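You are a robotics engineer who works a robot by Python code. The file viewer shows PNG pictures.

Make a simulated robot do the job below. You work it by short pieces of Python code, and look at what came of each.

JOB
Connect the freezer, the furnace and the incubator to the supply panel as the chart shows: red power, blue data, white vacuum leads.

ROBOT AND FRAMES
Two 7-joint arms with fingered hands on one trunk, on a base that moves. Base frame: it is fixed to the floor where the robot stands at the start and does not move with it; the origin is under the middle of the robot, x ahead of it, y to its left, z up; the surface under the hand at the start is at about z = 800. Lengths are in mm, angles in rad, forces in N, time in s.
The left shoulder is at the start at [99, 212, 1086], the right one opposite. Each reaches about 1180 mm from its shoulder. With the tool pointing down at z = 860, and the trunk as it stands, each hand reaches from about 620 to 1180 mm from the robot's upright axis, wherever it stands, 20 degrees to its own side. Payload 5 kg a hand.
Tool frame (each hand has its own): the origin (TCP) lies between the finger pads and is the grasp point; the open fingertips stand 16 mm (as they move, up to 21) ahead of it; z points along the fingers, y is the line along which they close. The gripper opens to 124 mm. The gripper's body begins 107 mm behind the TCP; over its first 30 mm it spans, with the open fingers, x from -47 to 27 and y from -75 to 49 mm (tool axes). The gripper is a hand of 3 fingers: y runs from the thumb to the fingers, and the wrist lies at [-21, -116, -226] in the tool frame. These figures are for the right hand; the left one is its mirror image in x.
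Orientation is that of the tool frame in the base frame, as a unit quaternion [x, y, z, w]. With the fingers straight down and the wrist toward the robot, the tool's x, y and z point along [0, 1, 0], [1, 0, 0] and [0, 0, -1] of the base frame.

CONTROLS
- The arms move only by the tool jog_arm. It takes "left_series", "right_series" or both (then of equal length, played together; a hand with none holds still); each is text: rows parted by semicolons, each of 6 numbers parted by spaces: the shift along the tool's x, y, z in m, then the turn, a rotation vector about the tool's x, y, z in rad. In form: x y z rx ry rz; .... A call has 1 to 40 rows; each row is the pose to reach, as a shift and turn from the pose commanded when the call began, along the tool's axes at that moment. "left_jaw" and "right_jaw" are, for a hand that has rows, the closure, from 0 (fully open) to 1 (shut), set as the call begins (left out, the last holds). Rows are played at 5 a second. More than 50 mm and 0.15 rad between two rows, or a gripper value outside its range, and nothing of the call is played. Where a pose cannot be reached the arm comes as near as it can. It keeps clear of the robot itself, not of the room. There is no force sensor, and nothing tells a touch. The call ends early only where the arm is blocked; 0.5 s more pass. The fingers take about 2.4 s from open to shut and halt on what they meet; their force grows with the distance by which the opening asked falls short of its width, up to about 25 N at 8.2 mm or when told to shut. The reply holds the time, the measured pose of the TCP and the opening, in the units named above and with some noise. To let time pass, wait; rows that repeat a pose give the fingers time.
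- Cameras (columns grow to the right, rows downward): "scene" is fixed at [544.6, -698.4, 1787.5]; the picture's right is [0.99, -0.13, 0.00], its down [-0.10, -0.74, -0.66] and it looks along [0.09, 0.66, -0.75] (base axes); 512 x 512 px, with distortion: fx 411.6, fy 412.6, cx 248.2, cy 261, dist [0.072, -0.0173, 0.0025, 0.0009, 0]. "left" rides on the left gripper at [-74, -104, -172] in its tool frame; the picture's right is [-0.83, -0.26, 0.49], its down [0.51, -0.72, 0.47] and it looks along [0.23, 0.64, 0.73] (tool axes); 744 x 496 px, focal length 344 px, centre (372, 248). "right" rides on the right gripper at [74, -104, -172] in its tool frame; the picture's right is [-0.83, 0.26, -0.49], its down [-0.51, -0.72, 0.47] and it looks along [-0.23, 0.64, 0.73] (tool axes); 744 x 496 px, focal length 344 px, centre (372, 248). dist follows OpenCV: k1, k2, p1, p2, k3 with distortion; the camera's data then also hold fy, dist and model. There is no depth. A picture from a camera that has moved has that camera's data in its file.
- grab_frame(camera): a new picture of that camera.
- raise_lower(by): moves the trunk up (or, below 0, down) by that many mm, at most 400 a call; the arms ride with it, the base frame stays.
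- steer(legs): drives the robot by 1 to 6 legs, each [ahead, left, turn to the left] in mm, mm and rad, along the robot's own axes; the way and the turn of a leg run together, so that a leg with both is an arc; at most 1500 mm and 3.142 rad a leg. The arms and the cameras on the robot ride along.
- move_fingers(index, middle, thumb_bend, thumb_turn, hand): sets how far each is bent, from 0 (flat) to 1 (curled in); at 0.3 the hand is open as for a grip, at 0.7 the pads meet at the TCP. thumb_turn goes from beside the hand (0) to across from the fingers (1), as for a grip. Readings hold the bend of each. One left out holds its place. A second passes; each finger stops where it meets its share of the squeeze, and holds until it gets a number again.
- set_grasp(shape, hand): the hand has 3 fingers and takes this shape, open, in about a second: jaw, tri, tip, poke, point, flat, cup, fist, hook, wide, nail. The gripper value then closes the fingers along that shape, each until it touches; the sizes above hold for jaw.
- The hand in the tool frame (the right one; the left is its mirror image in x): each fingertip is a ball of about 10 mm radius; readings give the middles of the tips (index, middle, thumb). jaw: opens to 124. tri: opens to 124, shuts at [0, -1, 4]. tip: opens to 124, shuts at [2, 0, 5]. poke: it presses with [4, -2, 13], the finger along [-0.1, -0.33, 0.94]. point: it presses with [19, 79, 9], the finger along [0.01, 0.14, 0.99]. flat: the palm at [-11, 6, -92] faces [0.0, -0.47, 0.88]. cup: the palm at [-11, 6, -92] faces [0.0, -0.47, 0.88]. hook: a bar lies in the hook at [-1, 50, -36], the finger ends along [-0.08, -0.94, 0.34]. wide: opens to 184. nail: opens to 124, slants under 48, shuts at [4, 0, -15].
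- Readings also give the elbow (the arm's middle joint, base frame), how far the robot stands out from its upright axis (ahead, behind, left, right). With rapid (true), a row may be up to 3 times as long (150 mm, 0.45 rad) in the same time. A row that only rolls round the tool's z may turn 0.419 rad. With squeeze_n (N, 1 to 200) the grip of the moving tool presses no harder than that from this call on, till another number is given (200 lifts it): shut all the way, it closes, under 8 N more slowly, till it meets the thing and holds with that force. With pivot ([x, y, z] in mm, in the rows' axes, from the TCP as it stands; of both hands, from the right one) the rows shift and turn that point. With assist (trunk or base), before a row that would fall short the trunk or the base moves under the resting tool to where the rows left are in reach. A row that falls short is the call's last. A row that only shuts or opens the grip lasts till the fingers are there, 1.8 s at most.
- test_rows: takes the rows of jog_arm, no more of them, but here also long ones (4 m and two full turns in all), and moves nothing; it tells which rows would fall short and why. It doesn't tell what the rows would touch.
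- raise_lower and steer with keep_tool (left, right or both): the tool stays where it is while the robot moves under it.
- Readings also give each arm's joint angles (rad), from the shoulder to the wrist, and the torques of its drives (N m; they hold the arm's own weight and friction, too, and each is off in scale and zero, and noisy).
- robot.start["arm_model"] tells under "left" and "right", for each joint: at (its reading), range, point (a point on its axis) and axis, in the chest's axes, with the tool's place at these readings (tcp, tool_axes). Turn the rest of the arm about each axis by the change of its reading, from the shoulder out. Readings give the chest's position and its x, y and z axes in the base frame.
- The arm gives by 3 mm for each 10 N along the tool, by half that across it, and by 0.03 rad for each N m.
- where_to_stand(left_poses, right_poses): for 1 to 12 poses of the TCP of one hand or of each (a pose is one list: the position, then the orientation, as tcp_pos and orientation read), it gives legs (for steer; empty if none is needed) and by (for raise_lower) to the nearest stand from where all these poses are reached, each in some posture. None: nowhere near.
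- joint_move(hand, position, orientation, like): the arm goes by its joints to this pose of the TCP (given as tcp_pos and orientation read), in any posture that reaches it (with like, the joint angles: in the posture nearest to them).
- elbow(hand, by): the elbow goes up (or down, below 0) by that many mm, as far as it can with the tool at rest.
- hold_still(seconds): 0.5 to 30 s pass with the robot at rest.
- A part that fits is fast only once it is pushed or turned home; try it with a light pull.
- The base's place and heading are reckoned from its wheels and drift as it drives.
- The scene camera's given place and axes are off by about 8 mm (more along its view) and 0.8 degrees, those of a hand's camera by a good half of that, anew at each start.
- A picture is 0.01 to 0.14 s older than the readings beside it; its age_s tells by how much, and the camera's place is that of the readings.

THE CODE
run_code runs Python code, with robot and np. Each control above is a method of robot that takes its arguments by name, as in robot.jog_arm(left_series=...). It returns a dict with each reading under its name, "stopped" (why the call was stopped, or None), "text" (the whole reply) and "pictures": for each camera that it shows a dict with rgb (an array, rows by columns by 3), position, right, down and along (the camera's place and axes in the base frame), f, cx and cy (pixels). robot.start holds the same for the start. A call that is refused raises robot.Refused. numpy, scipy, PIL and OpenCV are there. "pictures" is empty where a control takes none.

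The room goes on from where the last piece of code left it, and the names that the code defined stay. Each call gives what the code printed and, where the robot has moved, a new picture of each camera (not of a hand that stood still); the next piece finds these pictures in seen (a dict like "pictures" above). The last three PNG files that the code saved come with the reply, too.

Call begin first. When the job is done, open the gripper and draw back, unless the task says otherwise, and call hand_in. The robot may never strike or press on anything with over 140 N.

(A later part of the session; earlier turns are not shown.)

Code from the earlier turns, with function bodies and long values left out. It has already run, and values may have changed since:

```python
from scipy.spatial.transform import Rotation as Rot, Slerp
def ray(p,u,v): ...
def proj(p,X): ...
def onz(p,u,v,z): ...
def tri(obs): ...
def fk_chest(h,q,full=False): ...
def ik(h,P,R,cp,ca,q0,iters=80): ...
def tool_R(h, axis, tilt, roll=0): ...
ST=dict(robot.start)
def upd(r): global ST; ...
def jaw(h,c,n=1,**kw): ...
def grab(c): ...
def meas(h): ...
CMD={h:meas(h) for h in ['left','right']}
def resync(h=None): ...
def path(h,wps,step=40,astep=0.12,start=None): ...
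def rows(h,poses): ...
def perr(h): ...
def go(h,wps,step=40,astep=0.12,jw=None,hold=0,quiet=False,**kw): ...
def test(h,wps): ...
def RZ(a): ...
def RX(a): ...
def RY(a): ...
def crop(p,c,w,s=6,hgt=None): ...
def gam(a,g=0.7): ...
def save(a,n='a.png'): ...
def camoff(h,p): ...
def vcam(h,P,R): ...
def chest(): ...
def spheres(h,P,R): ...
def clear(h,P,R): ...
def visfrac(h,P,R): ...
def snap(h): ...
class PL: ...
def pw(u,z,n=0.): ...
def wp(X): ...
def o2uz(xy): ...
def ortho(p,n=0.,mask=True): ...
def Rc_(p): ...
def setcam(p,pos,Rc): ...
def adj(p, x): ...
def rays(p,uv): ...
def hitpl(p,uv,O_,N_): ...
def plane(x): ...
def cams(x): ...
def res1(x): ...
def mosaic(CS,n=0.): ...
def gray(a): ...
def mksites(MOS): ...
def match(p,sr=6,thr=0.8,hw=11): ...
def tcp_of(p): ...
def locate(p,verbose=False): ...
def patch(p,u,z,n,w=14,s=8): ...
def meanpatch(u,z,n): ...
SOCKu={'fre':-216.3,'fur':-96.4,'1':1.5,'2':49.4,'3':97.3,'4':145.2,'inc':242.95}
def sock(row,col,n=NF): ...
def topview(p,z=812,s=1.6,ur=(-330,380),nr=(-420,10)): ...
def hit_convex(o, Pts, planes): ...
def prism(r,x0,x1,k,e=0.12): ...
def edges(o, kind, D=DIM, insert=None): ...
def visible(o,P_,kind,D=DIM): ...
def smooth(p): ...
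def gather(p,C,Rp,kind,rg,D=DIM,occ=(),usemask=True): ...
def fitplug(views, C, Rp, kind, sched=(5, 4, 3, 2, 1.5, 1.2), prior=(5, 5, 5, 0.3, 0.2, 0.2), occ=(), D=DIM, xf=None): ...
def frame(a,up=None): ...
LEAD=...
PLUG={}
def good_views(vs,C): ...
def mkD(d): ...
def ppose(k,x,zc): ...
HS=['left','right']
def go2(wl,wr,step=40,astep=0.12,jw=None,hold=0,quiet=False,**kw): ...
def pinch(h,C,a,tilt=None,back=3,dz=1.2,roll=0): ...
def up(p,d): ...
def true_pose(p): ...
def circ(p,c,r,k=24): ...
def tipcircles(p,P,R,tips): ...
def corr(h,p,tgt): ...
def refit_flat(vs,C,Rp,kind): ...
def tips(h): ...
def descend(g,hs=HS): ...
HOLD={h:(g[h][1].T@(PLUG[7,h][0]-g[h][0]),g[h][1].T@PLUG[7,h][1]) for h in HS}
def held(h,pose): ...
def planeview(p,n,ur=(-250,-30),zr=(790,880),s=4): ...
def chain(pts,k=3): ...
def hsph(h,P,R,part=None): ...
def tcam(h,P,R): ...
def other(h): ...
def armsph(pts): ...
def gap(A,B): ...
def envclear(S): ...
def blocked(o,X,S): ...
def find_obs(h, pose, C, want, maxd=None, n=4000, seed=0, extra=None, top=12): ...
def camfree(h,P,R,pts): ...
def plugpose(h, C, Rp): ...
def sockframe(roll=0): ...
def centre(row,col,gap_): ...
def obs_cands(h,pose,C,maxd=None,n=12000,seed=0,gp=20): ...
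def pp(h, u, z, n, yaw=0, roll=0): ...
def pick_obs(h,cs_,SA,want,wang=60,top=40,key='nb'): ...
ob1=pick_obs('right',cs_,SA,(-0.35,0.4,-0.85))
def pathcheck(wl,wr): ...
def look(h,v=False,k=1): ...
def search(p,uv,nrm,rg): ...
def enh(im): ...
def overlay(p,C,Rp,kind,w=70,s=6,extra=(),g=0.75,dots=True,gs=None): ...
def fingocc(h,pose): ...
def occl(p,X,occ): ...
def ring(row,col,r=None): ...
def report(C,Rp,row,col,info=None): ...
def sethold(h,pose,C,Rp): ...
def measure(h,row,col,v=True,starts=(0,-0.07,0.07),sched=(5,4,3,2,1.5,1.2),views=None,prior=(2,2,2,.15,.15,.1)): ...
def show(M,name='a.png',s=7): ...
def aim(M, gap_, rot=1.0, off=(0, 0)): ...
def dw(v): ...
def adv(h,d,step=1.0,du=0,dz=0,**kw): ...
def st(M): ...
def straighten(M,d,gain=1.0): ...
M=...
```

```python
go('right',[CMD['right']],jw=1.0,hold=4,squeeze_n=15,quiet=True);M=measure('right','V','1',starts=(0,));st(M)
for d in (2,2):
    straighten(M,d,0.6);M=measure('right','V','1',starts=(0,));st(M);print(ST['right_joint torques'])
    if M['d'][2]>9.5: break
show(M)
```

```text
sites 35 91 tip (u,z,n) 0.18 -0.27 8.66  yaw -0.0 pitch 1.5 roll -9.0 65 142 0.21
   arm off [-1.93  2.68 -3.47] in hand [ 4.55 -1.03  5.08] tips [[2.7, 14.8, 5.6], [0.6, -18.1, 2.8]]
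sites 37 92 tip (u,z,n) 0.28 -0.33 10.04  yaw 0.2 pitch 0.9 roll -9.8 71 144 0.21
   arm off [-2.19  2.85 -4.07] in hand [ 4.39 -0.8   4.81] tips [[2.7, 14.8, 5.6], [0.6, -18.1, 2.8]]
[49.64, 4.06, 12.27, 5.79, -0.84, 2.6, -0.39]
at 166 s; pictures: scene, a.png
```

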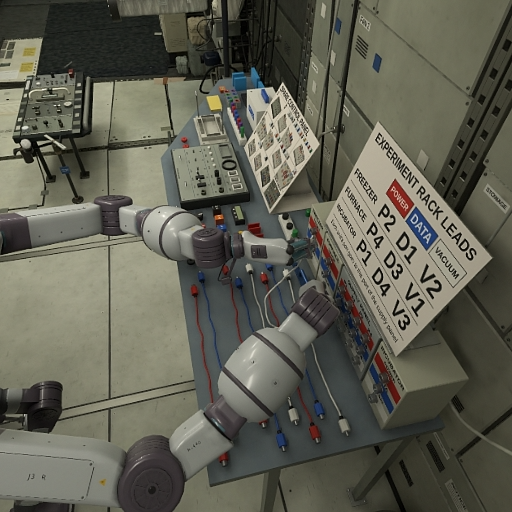

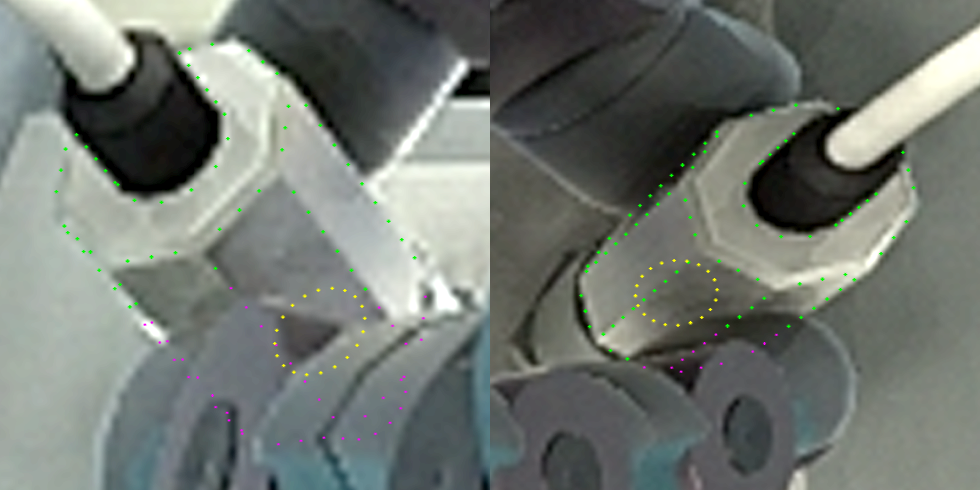

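```python
straighten(M,2,0.6);M=measure('right','V','1',starts=(0,));st(M);print(ST['right_joint torques'])
def unload(M,extra=0):
    h=M['h'];go(h,[(M['pose'][0]-PL.N*extra,None)],step=2,hold=1,quiet=True)
unload(M);M=measure('right','V','1',starts=(0,));st(M);print(ST['right_joint torques'])
adv('right',-2.5,du=-0.8,dz=0.9);M=measure('right','V','1',starts=(0,));st(M);print(ST['right_joint torques'])
show(M)
```

```text
sites 39 92 tip (u,z,n) -0.68 0.20 10.71  yaw -0.9 pitch 0.7 roll -8.4 78 143 0.22
   arm off [-2.76  3.58 -4.99] in hand [ 4.52 -0.3   4.3 ] tips [[3.0, 14.9, 5.3], [0.6, -18.1, 2.8]]
[49.95, 7.2, 11.47, 3.33, -1.98, 3.35, -0.6]
sites 36 92 tip (u,z,n) -0.63 0.29 10.71  yaw -0.8 pitch 0.7 roll -7.8 79 142 0.22
   arm off [-0.64  0.41 -0.49] in hand [ 4.3  -0.94  4.82] tips [[3.0, 14.9, 5.3], [0.0, -18.3, 3.6]]
[50.8, 1.82, 12.34, 7.3, 0.46, 1.97, -0.03]
sites 35 92 tip (u,z,n) -0.52 0.19 10.62  yaw -0.6 pitch 0.5 roll -8.2 72 139 0.22
   arm off [-0.02 -0.18  0.54] in hand [ 3.35 -1.13  5.88] tips [[1.7, 14.7, 5.9], [-0.1, -19.0, 4.5]]
[49.71, 0.09, 12.92, 9.09, 1.05, 1.15, 0.2]
at 170 s; pictures: scene, a.png
```

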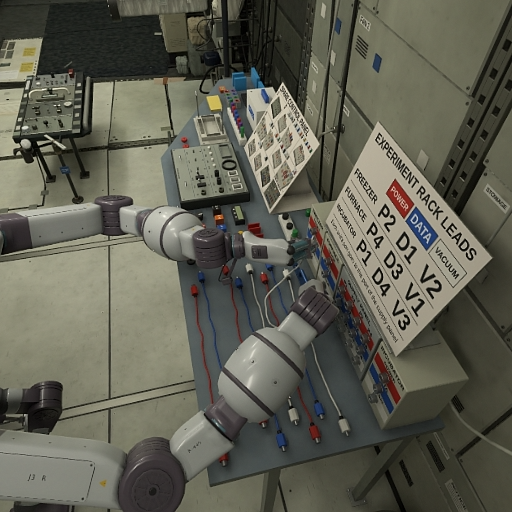

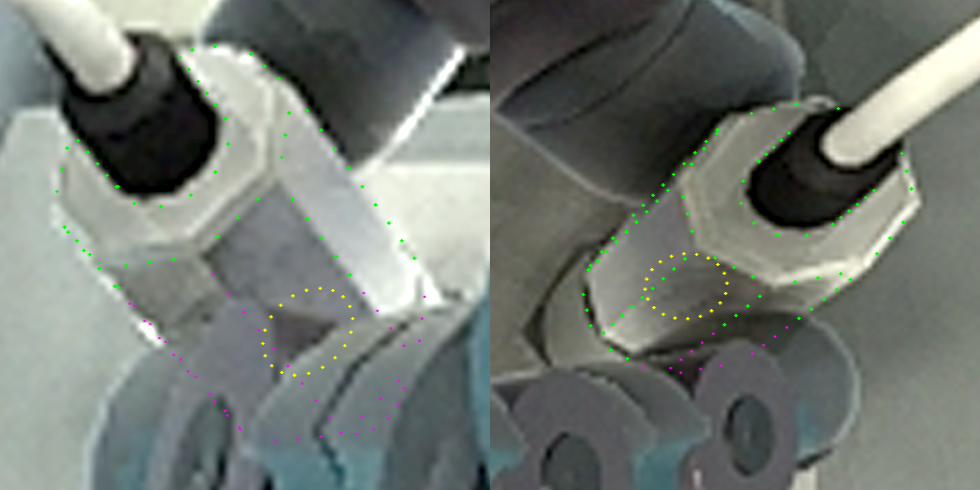

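```python
def release(h,jw=0.76):
    go(h,[CMD[h]],jw=jw,hold=7,quiet=True);print('released',tips(h))
    P,R=CMD[h]
    return go(h,[(P-R[:,2]*22-PL.N*5,None),(P-R[:,2]*50-PL.N*25,None)],step=8,quiet=True)
adv('right',2.5,du=0.8,dz=-0.9)
release('right')
P,R=CMD['right']
w=[(pw(60,905,-110),R),(pw(40,930,-70),RZ(0.3)@R)]
print(test('right',w).split('\n')[0]);go('right',w,step=20,hold=1)
p=look('right',True);pl=look('left',True)
Cs=centre('V','1',-9.8)
C,Rp,info=fitplug([p,pl],Cs,sockframe(-0.14),'V');report(C,Rp,'V','1',info)
save(np.hstack([overlay(p,C,Rp,'V',70,8,dots=False),overlay(pl,C,Rp,'V',90,560/90,dots=False)]))
```

```text
released [[1.1, 25.3, 5.0], [0.4, -26.6, 5.1]]
every row is in reach
right at [ 789.6 -135.7  929.4] err [-1.23  0.31 -0.7 ] [-0.03  0.21 -0.15] open 29.6 t 178.5
locate right 17 0.03 [-0.58 -0.12 -0.7  -1.15 -0.58  0.93]
locate left 114 0.05 [-0.43 -0.54 -0.19  0.63 -1.57 -0.33]
tip (u,z,n) -0.09 -0.43 9.79  yaw 0.3 pitch -0.6 roll -7.5 86 180 0.27
at 179 s; pictures: scene, right, a.png
```

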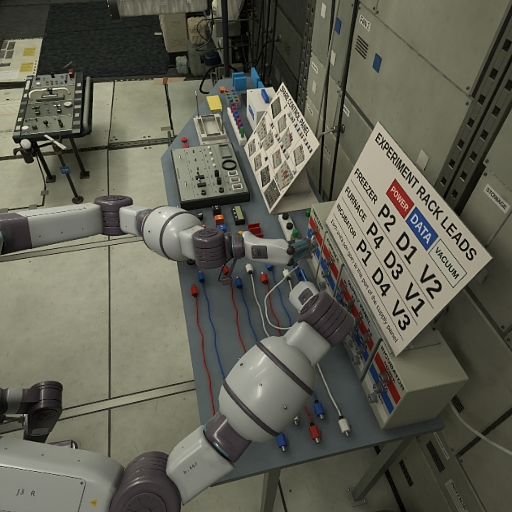

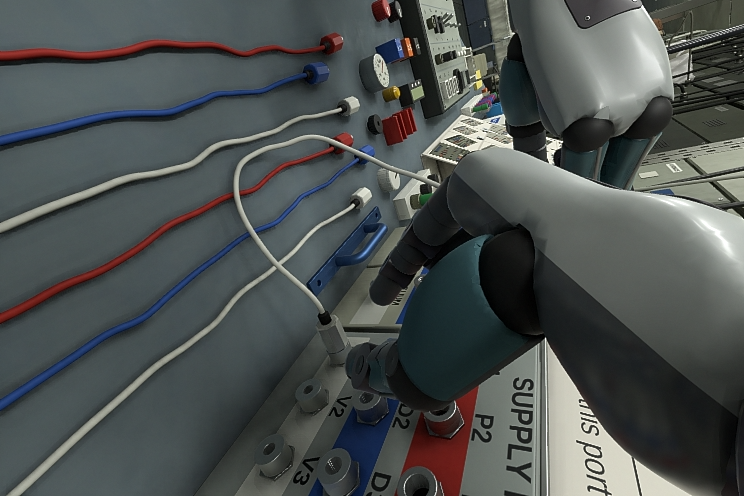

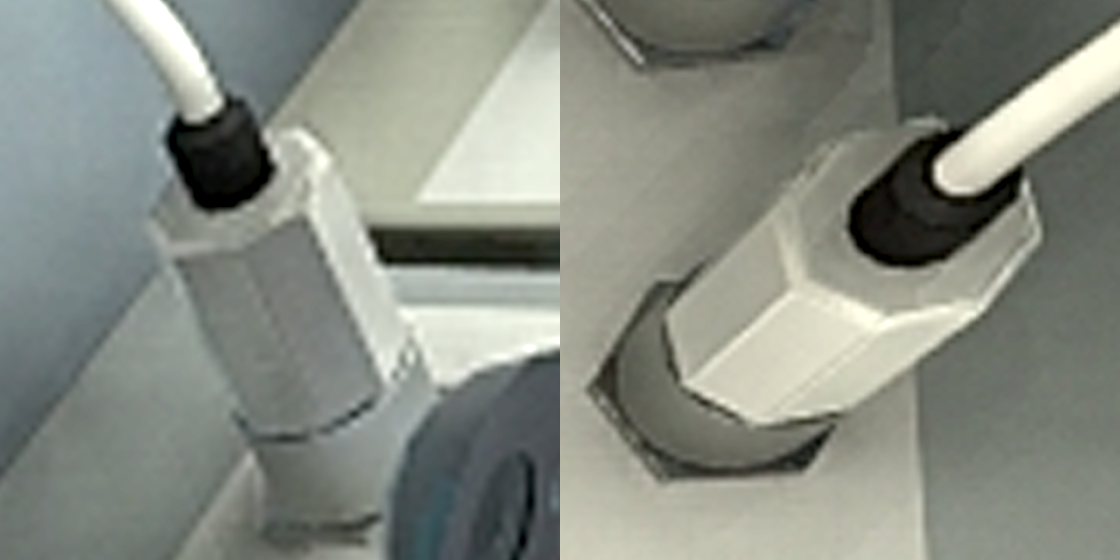

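```python
MU=np.eye(3)-2*np.outer(PL.U,PL.U)
OBREL=(ob1[0]-sock('V','1'),ob1[1])
def obs_pose(h,row,col):
    d,R=OBREL
    if h=='left': d=MU@d;R=MU@R@np.diag([-1.,1,1])
    return sock(row,col)+d,R
def both(h,wh,wo,**kw):
    wl,wr=(wh,wo) if h=='left' else (wo,wh)
    pc=pathcheck(wl,wr);tl,tr=test('left',wl).split('\n')[0],test('right',wr).split('\n')[0]
    print('gaps',pc,tl[:200],tr[:200])
    if min(p[0] for p in pc)<kw.pop('mingap',10) or not(tl.startswith('every') and tr.startswith('every')): print('NOT MOVED');return False
    return go2(wl,wr,**{'step':20,'astep':0.08,'hold':1,'quiet':True,**kw})
ob=obs_pose('left','V','fur')
wh=[(pw(-150,1000,-110),CMD['left'][1]),pp('left',-130,910,-100),pp('left',-96.4,866,-52)]
wo=[(pw(90,980,-110),CMD['right'][1]),(ob[0]-PL.N*30-PL.U*40,ob[1]),ob]
if both('left',wh,wo):
    M=measure('left','V','fur',starts=(0,-0.07,0.07,-0.14),sched=(6,5,4,3,2,1.5,1.2));st(M);show(M)
```

```text
gaps [[19.0, 44.0], [42.0, 74.0], [32.0, 43.0]] every row is in reach every row is in reach
sites 37 77 tip (u,z,n) -1.37 13.96 -14.80  yaw 2.7 pitch 5.5 roll 8.3 78 143 0.2
   arm off [-2.39 -0.42  1.02] in hand [-1.82 -1.04  7.42] tips [[-3.6, 17.2, 6.2], [-0.6, -19.1, 4.0]]
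at 185 s; pictures: scene, right, left, a.png
```

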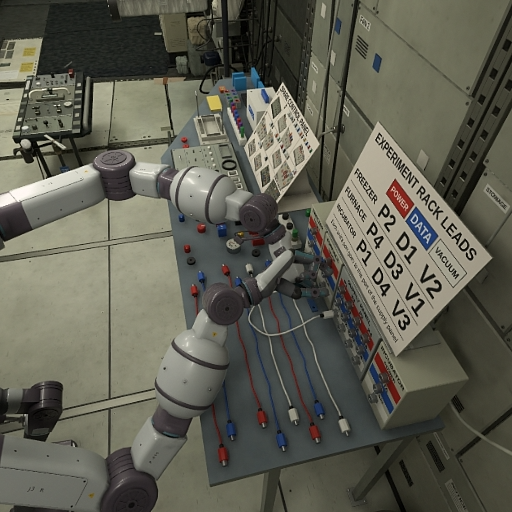

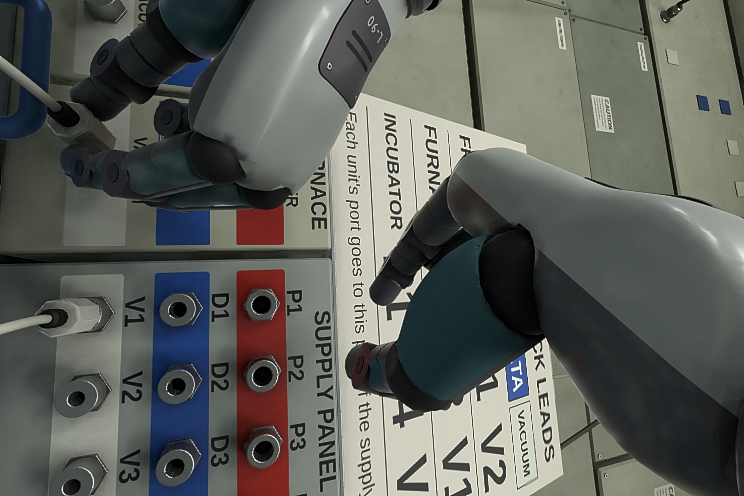

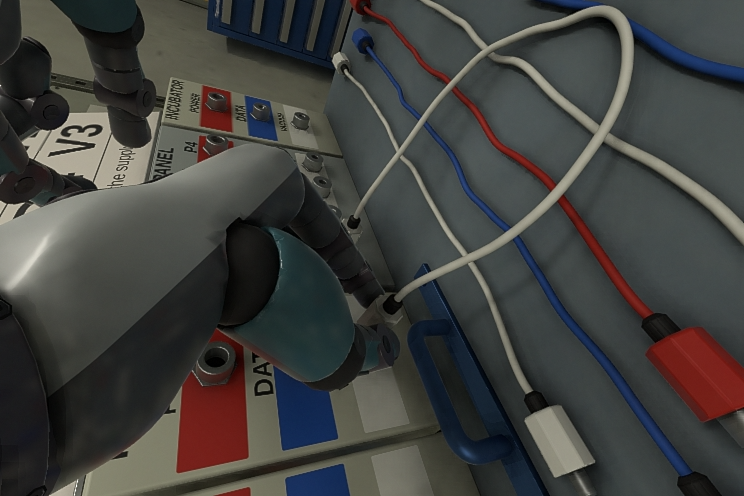

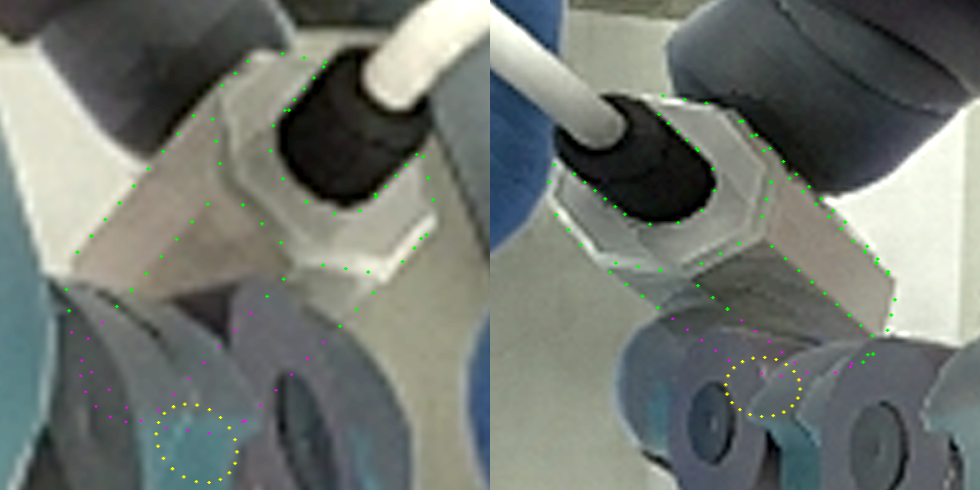

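```python
def remeasure(M,**kw): return measure(M['h'],M['row'],M['col'],**{'starts':(0,),'sched':(4,3,2,1.5,1.2),**kw})
def angs(M): a=dw(M['Rp'][:,0]);return np.degrees(a[:2])
def align(M,n=8,tol=0.3):
    h=M['h']
    for i in range(n):
        if M['info']['n']<35: print('poor fit');return M,False
        e=M['d'];a=np.abs(angs(M)).max()
        if np.abs(e[:2]).max()<tol and -2.2<e[2]<-0.3 and a<1.6: return M,True
        far=np.abs(e[:2]).max()>2.5 or a>2.5 or e[2]<-5
        P,R=aim(M,3.5 if far else 1.3,1.0 if a>1.2 else 0.0)
        if not far and a<=1.2: P=CMD[h][0]+(P-CMD[h][0])*0.75
        go(h,[(P,R)],step=4,hold=1,quiet=True);M=remeasure(M)
    return M,np.abs(M['d'][:2]).max()<0.45
def enter(M):
    h=M['h'];sg=1 if h=='right' else -1
    adv(h,-M['d'][2]+2.5,du=-0.7*M['d'][0]+0.15*sg,dz=-0.7*M['d'][1]-0.3);M=remeasure(M);st(M)
    if M['d'][2]<1.2 or np.abs(M['d'][:2]).max()>1.2: return M,False
    straighten(M,2.5,0.7);M=remeasure(M);st(M)
    return M,M['d'][2]>2.6
M,ok=align(M)
if ok: M,ok=enter(M)
print(ok);show(M)
```

```text
sites 57 78 tip (u,z,n) 0.08 0.83 -3.92  yaw -1.1 pitch -0.2 roll 8.4 74 145 0.21
sites 59 78 tip (u,z,n) -0.47 -0.50 -1.38  yaw -1.2 pitch -0.2 roll 8.6 72 145 0.22
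sites 61 77 tip (u,z,n) -0.18 -0.42 -2.49  yaw -3.7 pitch -0.1 roll 8.6 78 151 0.23
sites 48 79 tip (u,z,n) 0.98 1.10 -2.92  yaw 0.6 pitch 1.2 roll 8.7 76 151 0.2
sites 45 80 tip (u,z,n) -0.93 0.08 -1.32  yaw 0.3 pitch 0.4 roll 8.1 76 149 0.19
sites 49 82 tip (u,z,n) -0.28 -0.93 -1.25  yaw 0.1 pitch -0.7 roll 8.4 75 150 0.21
sites 44 82 tip (u,z,n) -0.26 0.05 -1.29  yaw 0.1 pitch -0.7 roll 8.4 76 150 0.27
sites 47 83 tip (u,z,n) -0.73 -0.52 1.17  yaw 0.2 pitch -0.2 roll 8.2 74 151 0.2
   arm off [-2.16 -0.44 -0.84] in hand [-1.93 -1.33  7.75] tips [[-3.6, 17.2, 6.2], [-0.7, -18.5, 4.2]]
False
at 193 s; pictures: scene, left, a.png
```

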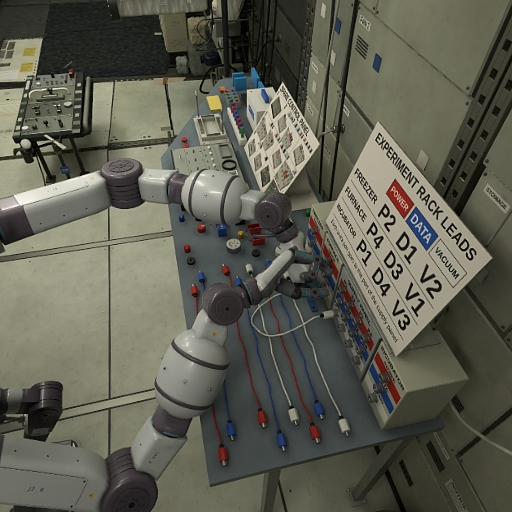

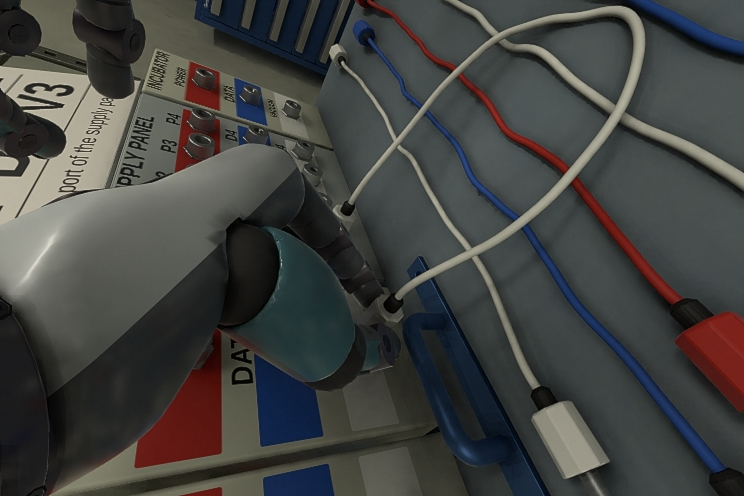

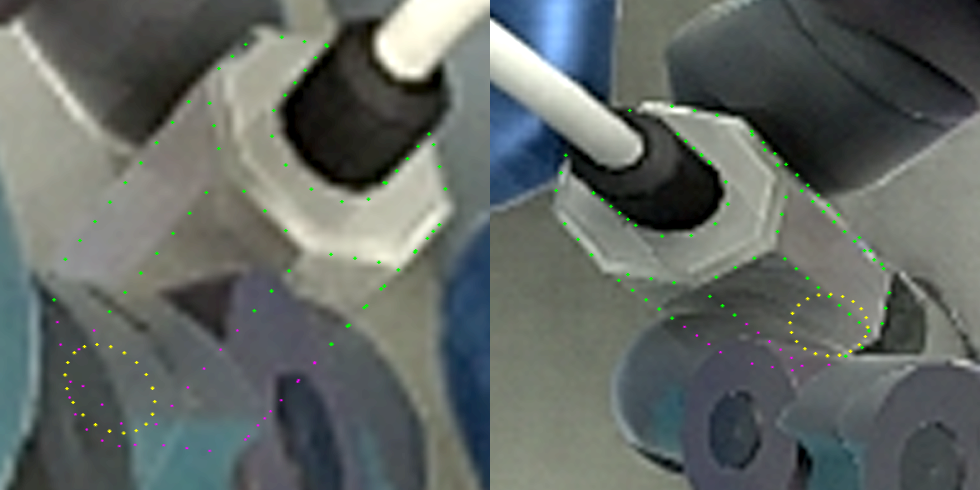

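```python
adv('left',1.0,du=0.6,dz=0.4);M=remeasure(M);st(M)
adv('left',2.0,du=-0.5*M['d'][0],dz=-0.5*M['d'][1]);M=remeasure(M);st(M)
show(M)
```

```text
sites 46 82 tip (u,z,n) -0.73 -0.35 1.74  yaw -0.7 pitch -2.6 roll 6.3 75 151 0.2
   arm off [-2.49 -0.26 -0.25] in hand [-2.51 -1.25  6.78] tips [[-2.5, 16.2, 5.4], [-0.9, -18.7, 3.1]]
sites 46 82 tip (u,z,n) -0.48 -0.28 2.32  yaw -2.0 pitch -3.6 roll 5.7 81 153 0.25
   arm off [-2.1   0.13 -1.35] in hand [-2.8  -1.27  6.73] tips [[-1.9, 16.4, 4.3], [-0.9, -18.7, 3.1]]
at 195 s; pictures: scene, a.png
```

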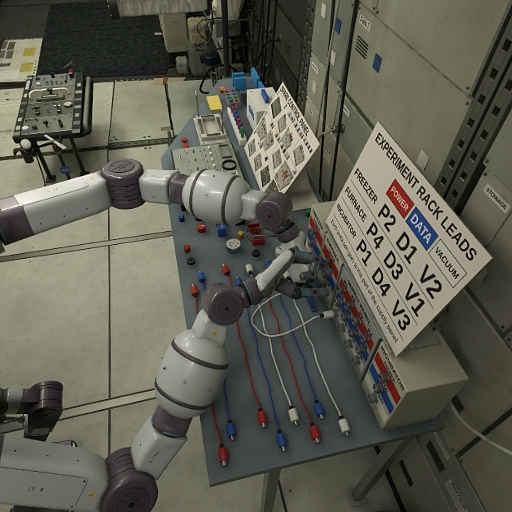

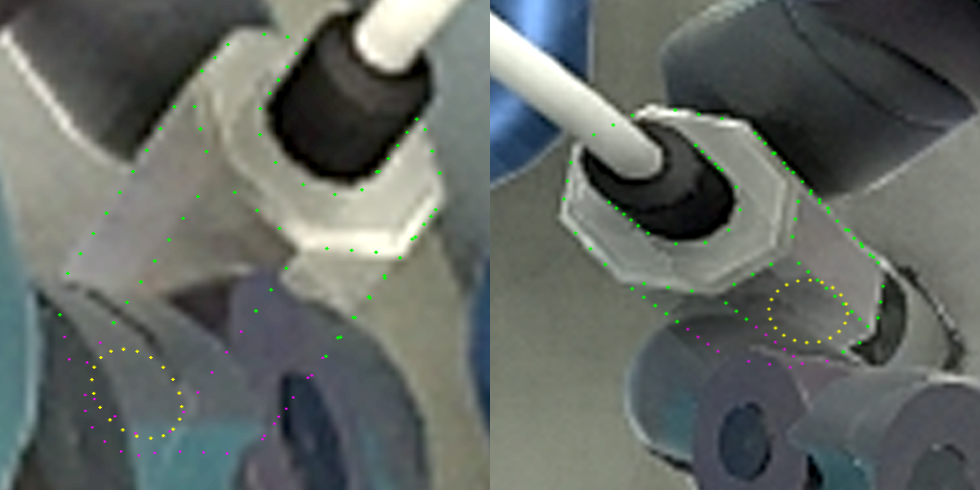

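```python
def squeeze(M,f):
    h=M['h'];go(h,[CMD[h]],jw=1.0,hold=4,squeeze_n=f,quiet=True);return remeasure(M)
def push(M,n=10,dstep=2.0):
    h=M['h'];base=M['base'];last=-9
    for i in range(n):
        a=np.abs(angs(M)).max();load=-(dw(M['pose'][0]-CMD[h][0])-base)[2]
        if M['info']['n']<35 or a>9 or np.abs(M['d'][:2]).max()>1.6 or load>11: print('halt',a,load);return M,False
        last=M['d'][2];straighten(M,dstep if a<2.5 else 0.5,0.7);M={**remeasure(M),'base':base}
        load=-(dw(M['pose'][0]-CMD[h][0])-base)[2];print('   load %.1f'%load,'in hand',HOLD[h][0])
        if M['d'][2]>9.6 and M['d'][2]-last<0.45 and load>4.2 and a<2.5: return M,True
    return M,False
base=np.array([-2.2,-0.4,-0.5])
straighten(M,1.0,0.9);M=remeasure(M);st(M)
M=squeeze(M,13);st(M)
M['base']=base;M,ok=push(M);print(ok);show(M)
```

```text
sites 47 83 tip (u,z,n) -0.63 -0.37 3.07  yaw -1.5 pitch -1.7 roll 5.4 74 148 0.22
   arm off [-1.5   1.03 -1.71] in hand [-2.74 -1.18  6.75] tips [[-2.2, 15.1, 6.3], [-0.9, -18.7, 3.1]]
sites 46 83 tip (u,z,n) -0.49 -0.42 3.91  yaw -0.4 pitch -1.3 roll 6.8 75 151 0.24
   arm off [-1.89  0.9  -0.84] in hand [-2.81 -1.1   6.79] tips [[-2.7, 15.9, 6.4], [-0.9, -18.7, 3.1]]
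sites 47 85 tip (u,z,n) -0.51 -0.54 4.57  yaw 0.9 pitch -0.4 roll 7.3 73 148 0.19
   load 1.7 in hand [-2.8  -1.    6.73]
sites 48 85 tip (u,z,n) -0.43 -0.50 5.35  yaw 1.0 pitch 0.1 roll 7.0 75 148 0.22
   load 2.6 in hand [-3.07 -0.93  6.61]
sites 48 85 tip (u,z,n) -0.51 -0.48 5.98  yaw -0.6 pitch 0.6 roll 7.2 76 156 0.22
   load 3.5 in hand [-3.69 -0.69  6.77]
sites 48 86 tip (u,z,n) 0.56 0.53 8.80  yaw 0.3 pitch 3.4 roll 7.1 81 148 0.17
   load 2.9 in hand [-3.39  0.16  6.68]
sites 48 86 tip (u,z,n) 0.55 0.47 9.49  yaw 0.3 pitch 2.5 roll 7.3 77 151 0.18
   load 2.6 in hand [-3.48  0.13  6.69]
sites 49 87 tip (u,z,n) 0.44 0.21 10.39  yaw 0.0 pitch 0.5 roll 7.8 81 156 0.18
   load 2.2 in hand [-3.63  0.11  6.81]
sites 47 88 tip (u,z,n) 0.57 0.30 10.45  yaw 0.4 pitch 0.4 roll 7.4 81 152 0.2
   load 3.9 in hand [-3.58  0.09  6.39]
sites 46 88 tip (u,z,n) 0.34 0.18 10.32  yaw 0.1 pitch 0.2 roll 7.4 84 152 0.18
   load 5.6 in hand [-3.94  0.17  6.19]
True
at 204 s; pictures: scene, left, a.png
```

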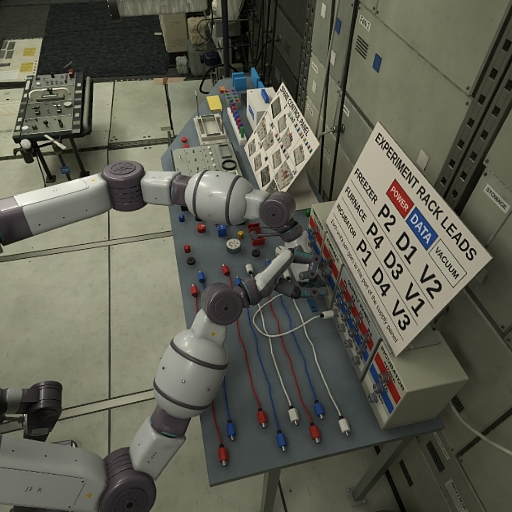

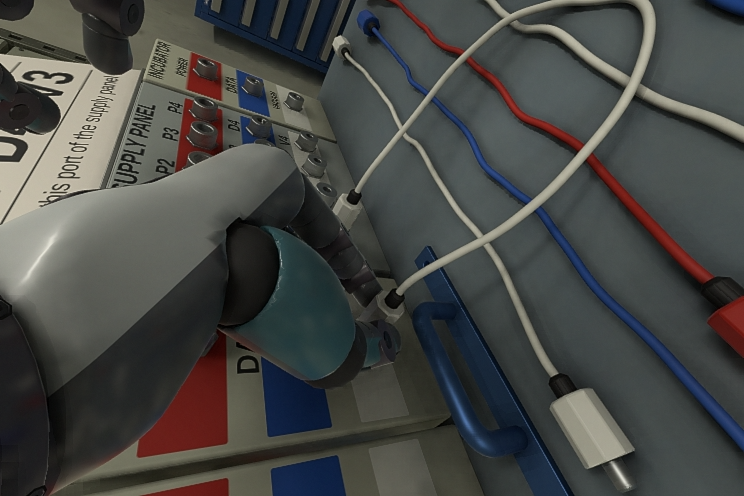

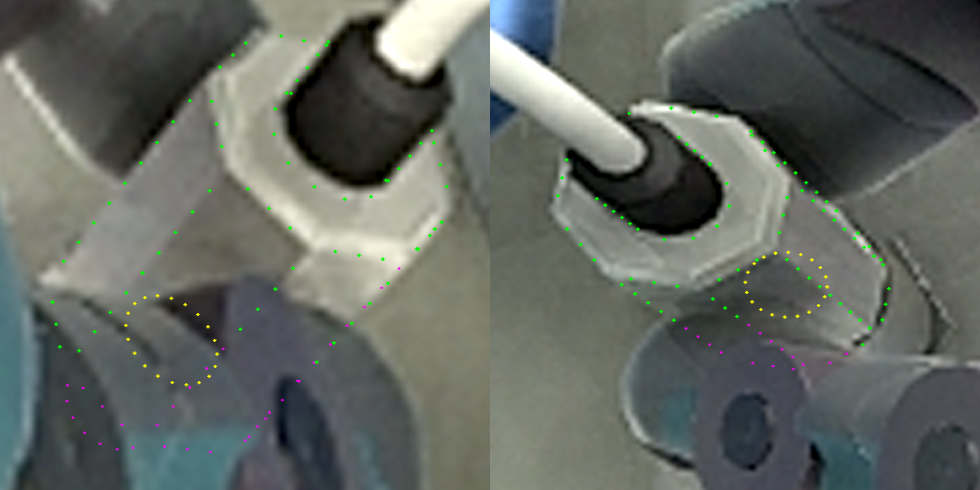

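```python
def wv(b): return -PL.U*b[0]+PL.Z*b[1]+PL.N*b[2]
def finish(M,jw=0.76):
    h=M['h'];sg=1 if h=='right' else -1;d0=M['d'][2];Pn=M['pose'][0]-wv(M['base'])
    go(h,[(Pn,None),(Pn+wv([-0.8*sg,0.9,-2.5]),None)],step=2,hold=1,quiet=True);M2=remeasure(M);print('pull: depth %.2f -> %.2f'%(d0,M2['d'][2]))
    go(h,[(Pn,None)],step=2,quiet=True)
    if M2['d'][2]<d0-0.8: return False
    return release(h,jw)
ok=finish(M)
wl=[pp('left',-150,930,-130),pp('left',-200,960,-230,0.7)]
wr=[(pw(80,1020,-120),None),pp('right',200,960,-230,0.7)]
both('left',wl,wr)
V={h:look(h,True) for h in HS}
```

```text
sites 50 86 tip (u,z,n) 0.30 0.26 10.39  yaw 0.2 pitch 0.2 roll 7.0 76 149 0.19
pull: depth 10.32 -> 10.39
released [[-1.1, 25.0, 4.4], [-0.7, -25.9, 3.9]]
gaps [[2.0, 44.0], [78.0, 98.0]] every row is in reach every row is in reach
NOT MOVED
locate left 23 0.08 [-0.01 -0.16  0.46  1.72  1.73 -2.39]
locate right 82 0.04 [-1.67 -0.04 -0.1   0.73 -1.76  1.33]
at 211 s; pictures: scene, left
```

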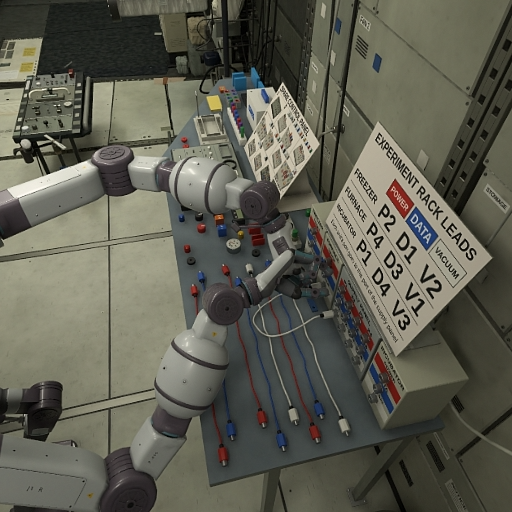

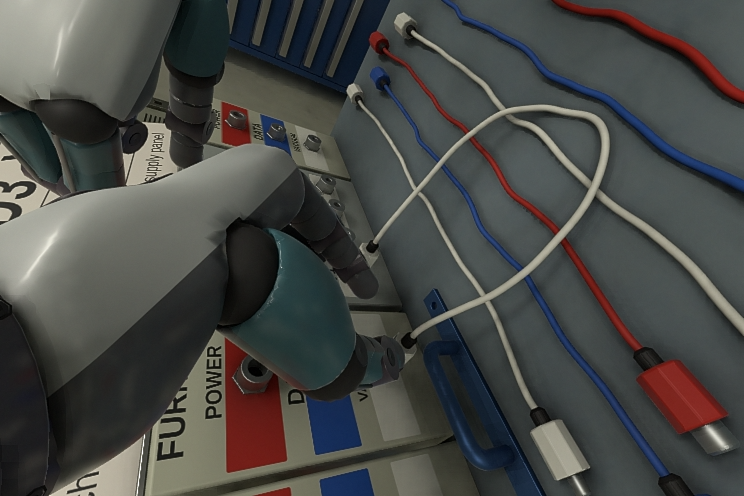

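```python
wl=[CMD['left'],pp('left',-150,930,-130),pp('left',-230,960,-230,0.7)]
wr=[(CMD['right'][0]+wv([70,15,-10]),None),(pw(130,1020,-120),None),pp('right',250,960,-230,0.7)]
both('left',wl,wr,mingap=0)
V={h:look(h,True) for h in HS}
```

```text
gaps [[2.0, 44.0], [53.0, 54.0], [127.0, 98.0]] every row is in reach every row is in reach
locate left 95 0.03 [-0.37 -0.29 -0.02  1.01 -0.55 -1.33]
locate right 108 0.03 [ 1.17  0.48  0.69  1.33  0.29 -0.37]
at 215 s; pictures: scene, right, left
```

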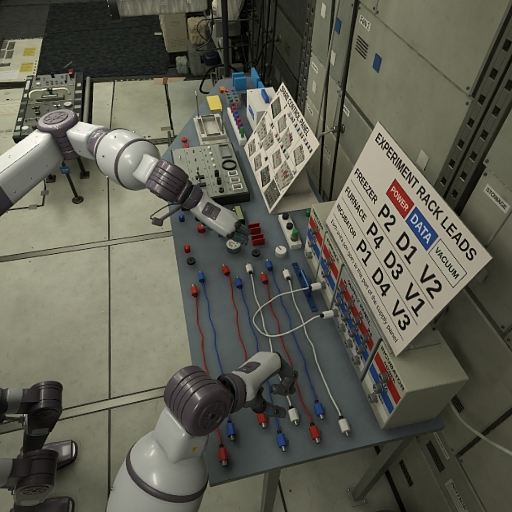

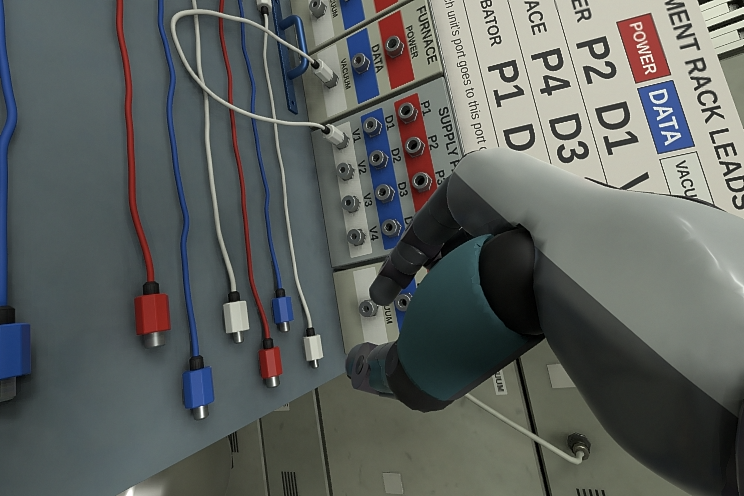

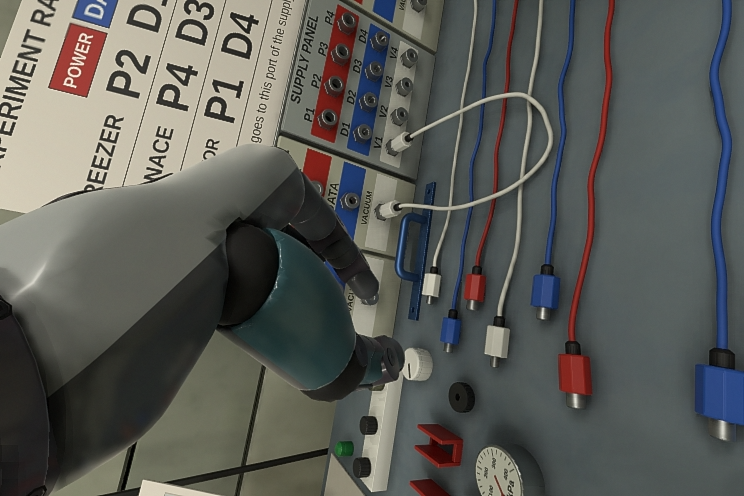

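```python
np.set_printoptions(precision=1)
def hover(i,tilts=(0.72,0.72),dz=2.4,jw=0.81,via=70,yaws=(0,0)):
    kind=LEAD[i][0];T=dict(zip(HS,tilts));Y=dict(zip(HS,yaws))
    def gp(h): return pinch(h,PLUG[i,h][0],RZ(Y[h])@PLUG[i,h][1][:,0],T[h],back=3,dz=dz)
    g={h:gp(h) for h in HS}
    if not both('left',[up(g['left'],via),up(g['left'],30)],[up(g['right'],via),up(g['right'],30)],jw=jw,step=30,astep=0.11,hold=2): return None
    V={h:look(h) for h in HS};ims=[]
    for h in HS:
        C,Rp,info=refit_flat([V[h]],*PLUG[i,h][:2],kind);print(h,'sites',V[h]['n'],'plug',wp(C),'shift',dw(C-PLUG[i,h][0]),'yaw',round(np.degrees(Rot.from_matrix(PLUG[i,h][1].T@Rp).as_rotvec()[2]),1),info['n'],info['of'],info['rms'],tips(h))
        ims.append(overlay(V[h],C,Rp,kind,80,4))
        if info['n']>25: PLUG[i,h]=(C,Rp,[V[h]])
    save(np.hstack(ims),'h.png')
    return {h:gp(h) for h in HS}
def grip(i,g,lift=20,f=8):
    go2([up(g['left'],9)],[up(g['right'],9)],step=12,hold=1,quiet=True)
    V={h:look(h) for h in HS};c={h:corr(h,V[h],up(g[h],-0.2)) for h in HS}
    go2([c['left']],[c['right']],step=4,hold=1,quiet=True)
    V={h:look(h) for h in HS}
    for h in HS:
        P,R=true_pose(V[h]);print(h,'n',V[h]['n'],'off',dw(P-g[h][0]),tips(h))
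        HOLD[h]=(R.T@(PLUG[i,h][0]-P),R.T@PLUG[i,h][1]@Rot.from_rotvec([0.15*(1 if h=='left' else -1),0,0]).as_matrix());HOLD[h][0][1]=-1.1
    go2([CMD['left']],[CMD['right']],jw=1.0,hold=5,squeeze_n=f,quiet=True)
    go2([up(CMD['left'],lift)],[up(CMD['right'],lift)],step=8,hold=1,quiet=True)
    V={h:look(h) for h in HS};ims=[]
    for h in HS: print(h,tips(h),ST[h+'_opening']);ims.append(overlay(V[h],*held(h,tcp_of(V[h])),LEAD[i][0],80,4))
    save(np.hstack(ims),'g.png')
g=hover(3,(0.6,0.6))
```

```text
gaps [[85.0, 85.0], [85.0, 84.0]] every row is in reach every row is in reach
left sites 45 plug [-191.7  809.7 -154.6] shift [-1.3 -0.1  0.3] yaw -0.6 51 87 0.27 [[-1.1, 21.8, 5.3], [-0.7, -22.3, 2.7]]
right sites 51 plug [ 274.7  809.7 -154.1] shift [-0.2 -0.1  0.3] yaw -0.3 35 72 0.28 [[2.1, 21.5, 4.9], [-0.1, -22.6, 2.5]]
at 218 s; pictures: scene, right, left, h.png
```

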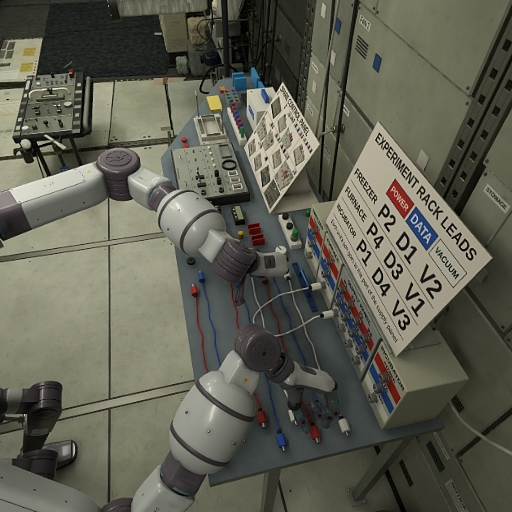

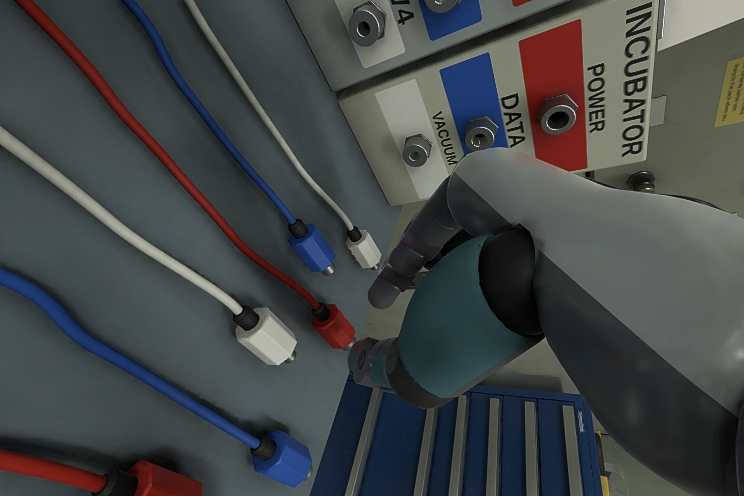

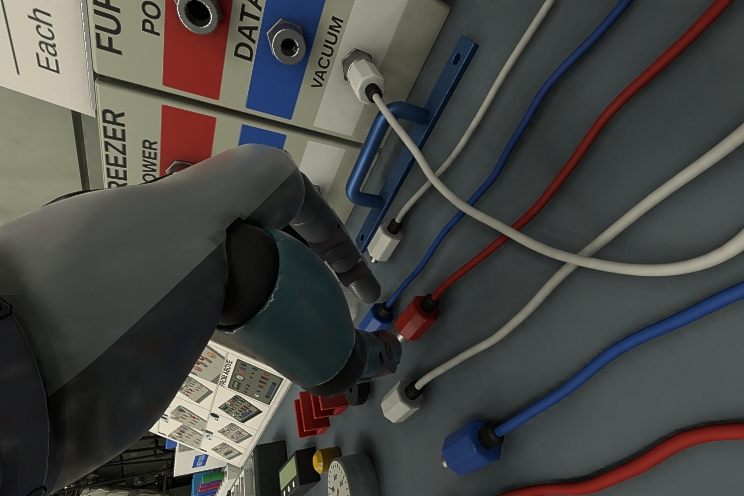

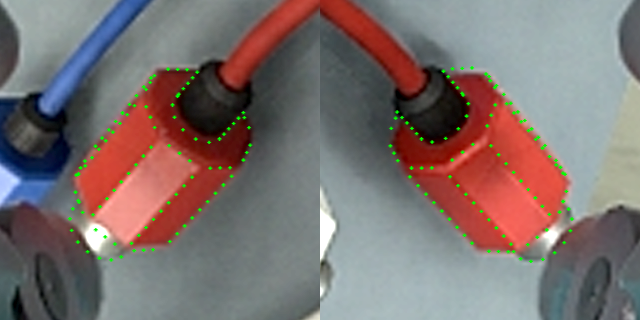

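```python
grip(3,g,lift=25)
def shift(du=0,dz=0,dn=0,src=None):
    src=src or CMD
    return {h:(src[h][0]+wv([du*(1 if h=='left' else -1),dz,dn]),src[h][1]) for h in HS}
def go2s(L,**kw): return go2([s['left'] for s in L],[s['right'] for s in L],**{'quiet':True,**kw})
go2s([shift(1,15,-40),shift(2,25,-100),shift(2,20,-147)],step=12,hold=1)
for h in HS: print(h,tips(h),wp(held(h,meas(h))[0]))
```

```text
left n 45 off [-0.2  1.2 -0.1] [[-1.6, 21.4, 4.6], [-0.7, -22.7, 4.1]]
right n 50 off [-0.3  1.  -0.8] [[2.1, 21.5, 4.9], [-0.1, -22.6, 2.5]]
left [[-1.9, 19.0, 5.5], [-0.3, -17.9, 4.3]] 12.9
right [[3.0, 16.6, 5.8], [0.6, -19.3, 3.8]] 11.8
left [[-1.9, 19.0, 5.5], [-0.3, -17.9, 4.3]] [-188.7  852.3 -299.9]
right [[3.0, 16.6, 5.8], [1.4, -17.2, 3.5]] [ 273.1  853.3 -299.9]
at 228 s; pictures: scene, right, left, g.png
```

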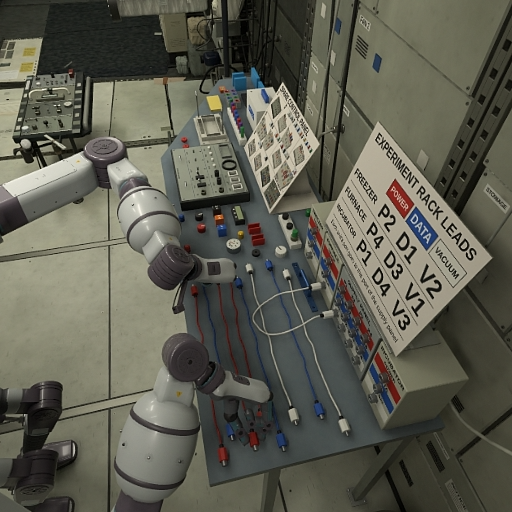

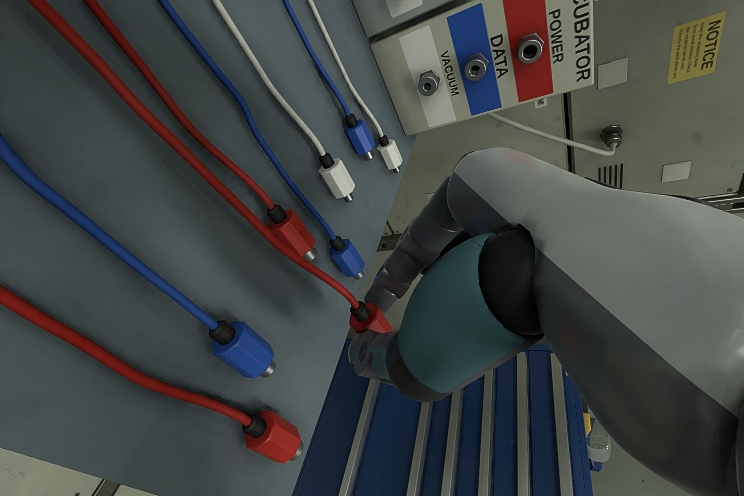

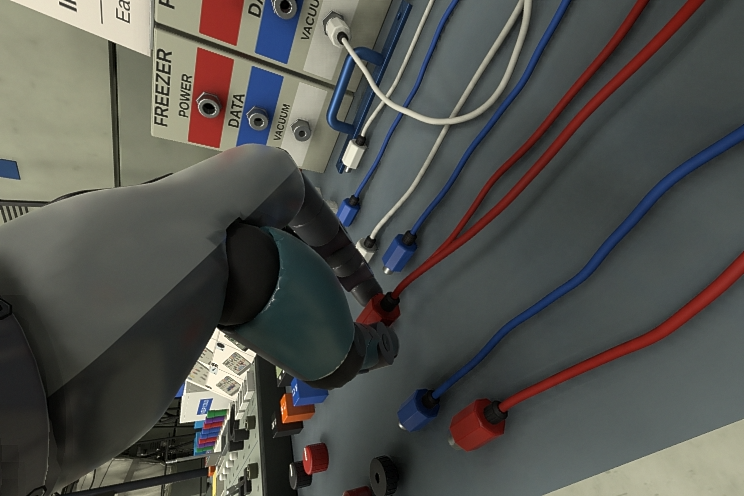

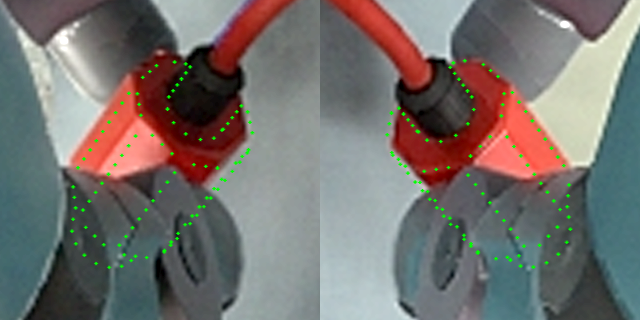

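```python
def place(i,dz,du=0):
    go2s([shift(du,dz+6,0),shift(du,dz,0)],step=8,hold=1)
    V={h:look(h) for h in HS}
    for h in HS:
        C,Rp=held(h,true_pose(V[h]));print(h,'down at',wp(C));PLUG[i,h]=(pw(wp(C)[0],809.8,wp(C)[2]),frame(Rp[:,0]*[1,1,0]),[])
    go2s([shift()],jw=0.78,hold=8)
    for h in HS: print(h,tips(h))
    go2s([shift(0,30,0)],step=8,hold=1)
    V={h:look(h) for h in HS};ims=[]
    for h in HS:
        C,Rp,info=refit_flat([V[h]],*PLUG[i,h][:2],LEAD[i][0]);print(h,'plug',wp(C),info['n'],info['of'],info['rms']);PLUG[i,h]=(C,Rp,[]);ims.append(overlay(V[h],C,Rp,LEAD[i][0],80,4))
    save(np.hstack(ims),'p.png')
place(3,-44,-1.5)
# clearance of the hand model to the handle and sockets for lead 1
hb=np.array([pw(u,z,-42.3) for u,z in [(-181,z) for z in range(805,832,4)]+[(-103,z) for z in range(805,832,4)]+[(-177,834),(-107,834)]+[(u,837) for u in range(-172,-110,4)]]);HB=(hb,np.full(len(hb),5.5))
sk=np.array([sock(r,c,n) for r in 'PDV' for c in SOCKu for n in (-4,)]);SK=(sk,np.full(len(sk),13.))
for h in HS:
    for t in (0.6,0.2,0,-0.2,-0.4,-0.5):
        p_=pinch(h,*[PLUG[1,h][0],PLUG[1,h][1][:,0]],t,dz=2.4);S=hsph(h,*p_);S2=hsph(h,*up(p_,20))
        print(h,t,'handle %.1f %.1f sockets %.1f %.1f panel %.1f low %.1f'%(gap(S,HB),gap(S2,HB),gap(S,SK),gap(S2,SK),(-wp(S[0])[:,2]-S[1]).min(),(wp(S[0])[20:,1]-S[1][20:]).min()))
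```

```text
left down at [-190.   810.4 -302.7]
right down at [ 274.7  810.7 -301.8]
left [[-2.1, 23.1, 5.2], [-0.3, -25.4, 3.0]]
right [[0.9, 24.3, 4.9], [0.9, -24.6, 4.4]]
left plug [-189.5  809.5 -302.7] 47 85 0.33
right plug [ 275.6  809.5 -301.7] 39 75 0.17
left 0.6 handle -15.7 -6.1 sockets 8.0 7.2 panel 13.0 low 839.8
left 0.2 handle -13.9 -1.1 sockets 7.6 11.5 panel 13.0 low 838.2
left 0 handle -10.0 0.6 sockets -1.5 5.4 panel 13.0 low 834.9
left -0.2 handle -7.3 1.9 sockets 0.9 4.1 panel 12.9 low 830.1
left -0.4 handle -4.8 3.1 sockets -3.0 -0.7 panel 12.9 low 824.0
left -0.5 handle -3.4 3.6 sockets -0.8 -1.1 panel 12.9 low 820.6
right 0.6 handle 239.6 246.7 sockets -1.9 3.5 panel 12.6 low 839.8
right 0.2 handle 302.0 310.9 sockets -3.3 -0.6 panel 12.6 low 838.2
right 0 handle 336.7 345.7 sockets 4.4 7.1 panel 12.6 low 834.9
right -0.2 handle 357.1 357.7 sockets 16.7 17.4 panel 12.5 low 830.1
right -0.4 handle 358.6 358.6 sockets 23.6 27.3 panel 12.5 low 824.0
right -0.5 handle 358.5 358.6 sockets 27.1 29.5 panel 12.5 low 820.6
at 234 s; pictures: scene, right, left, p.png
```

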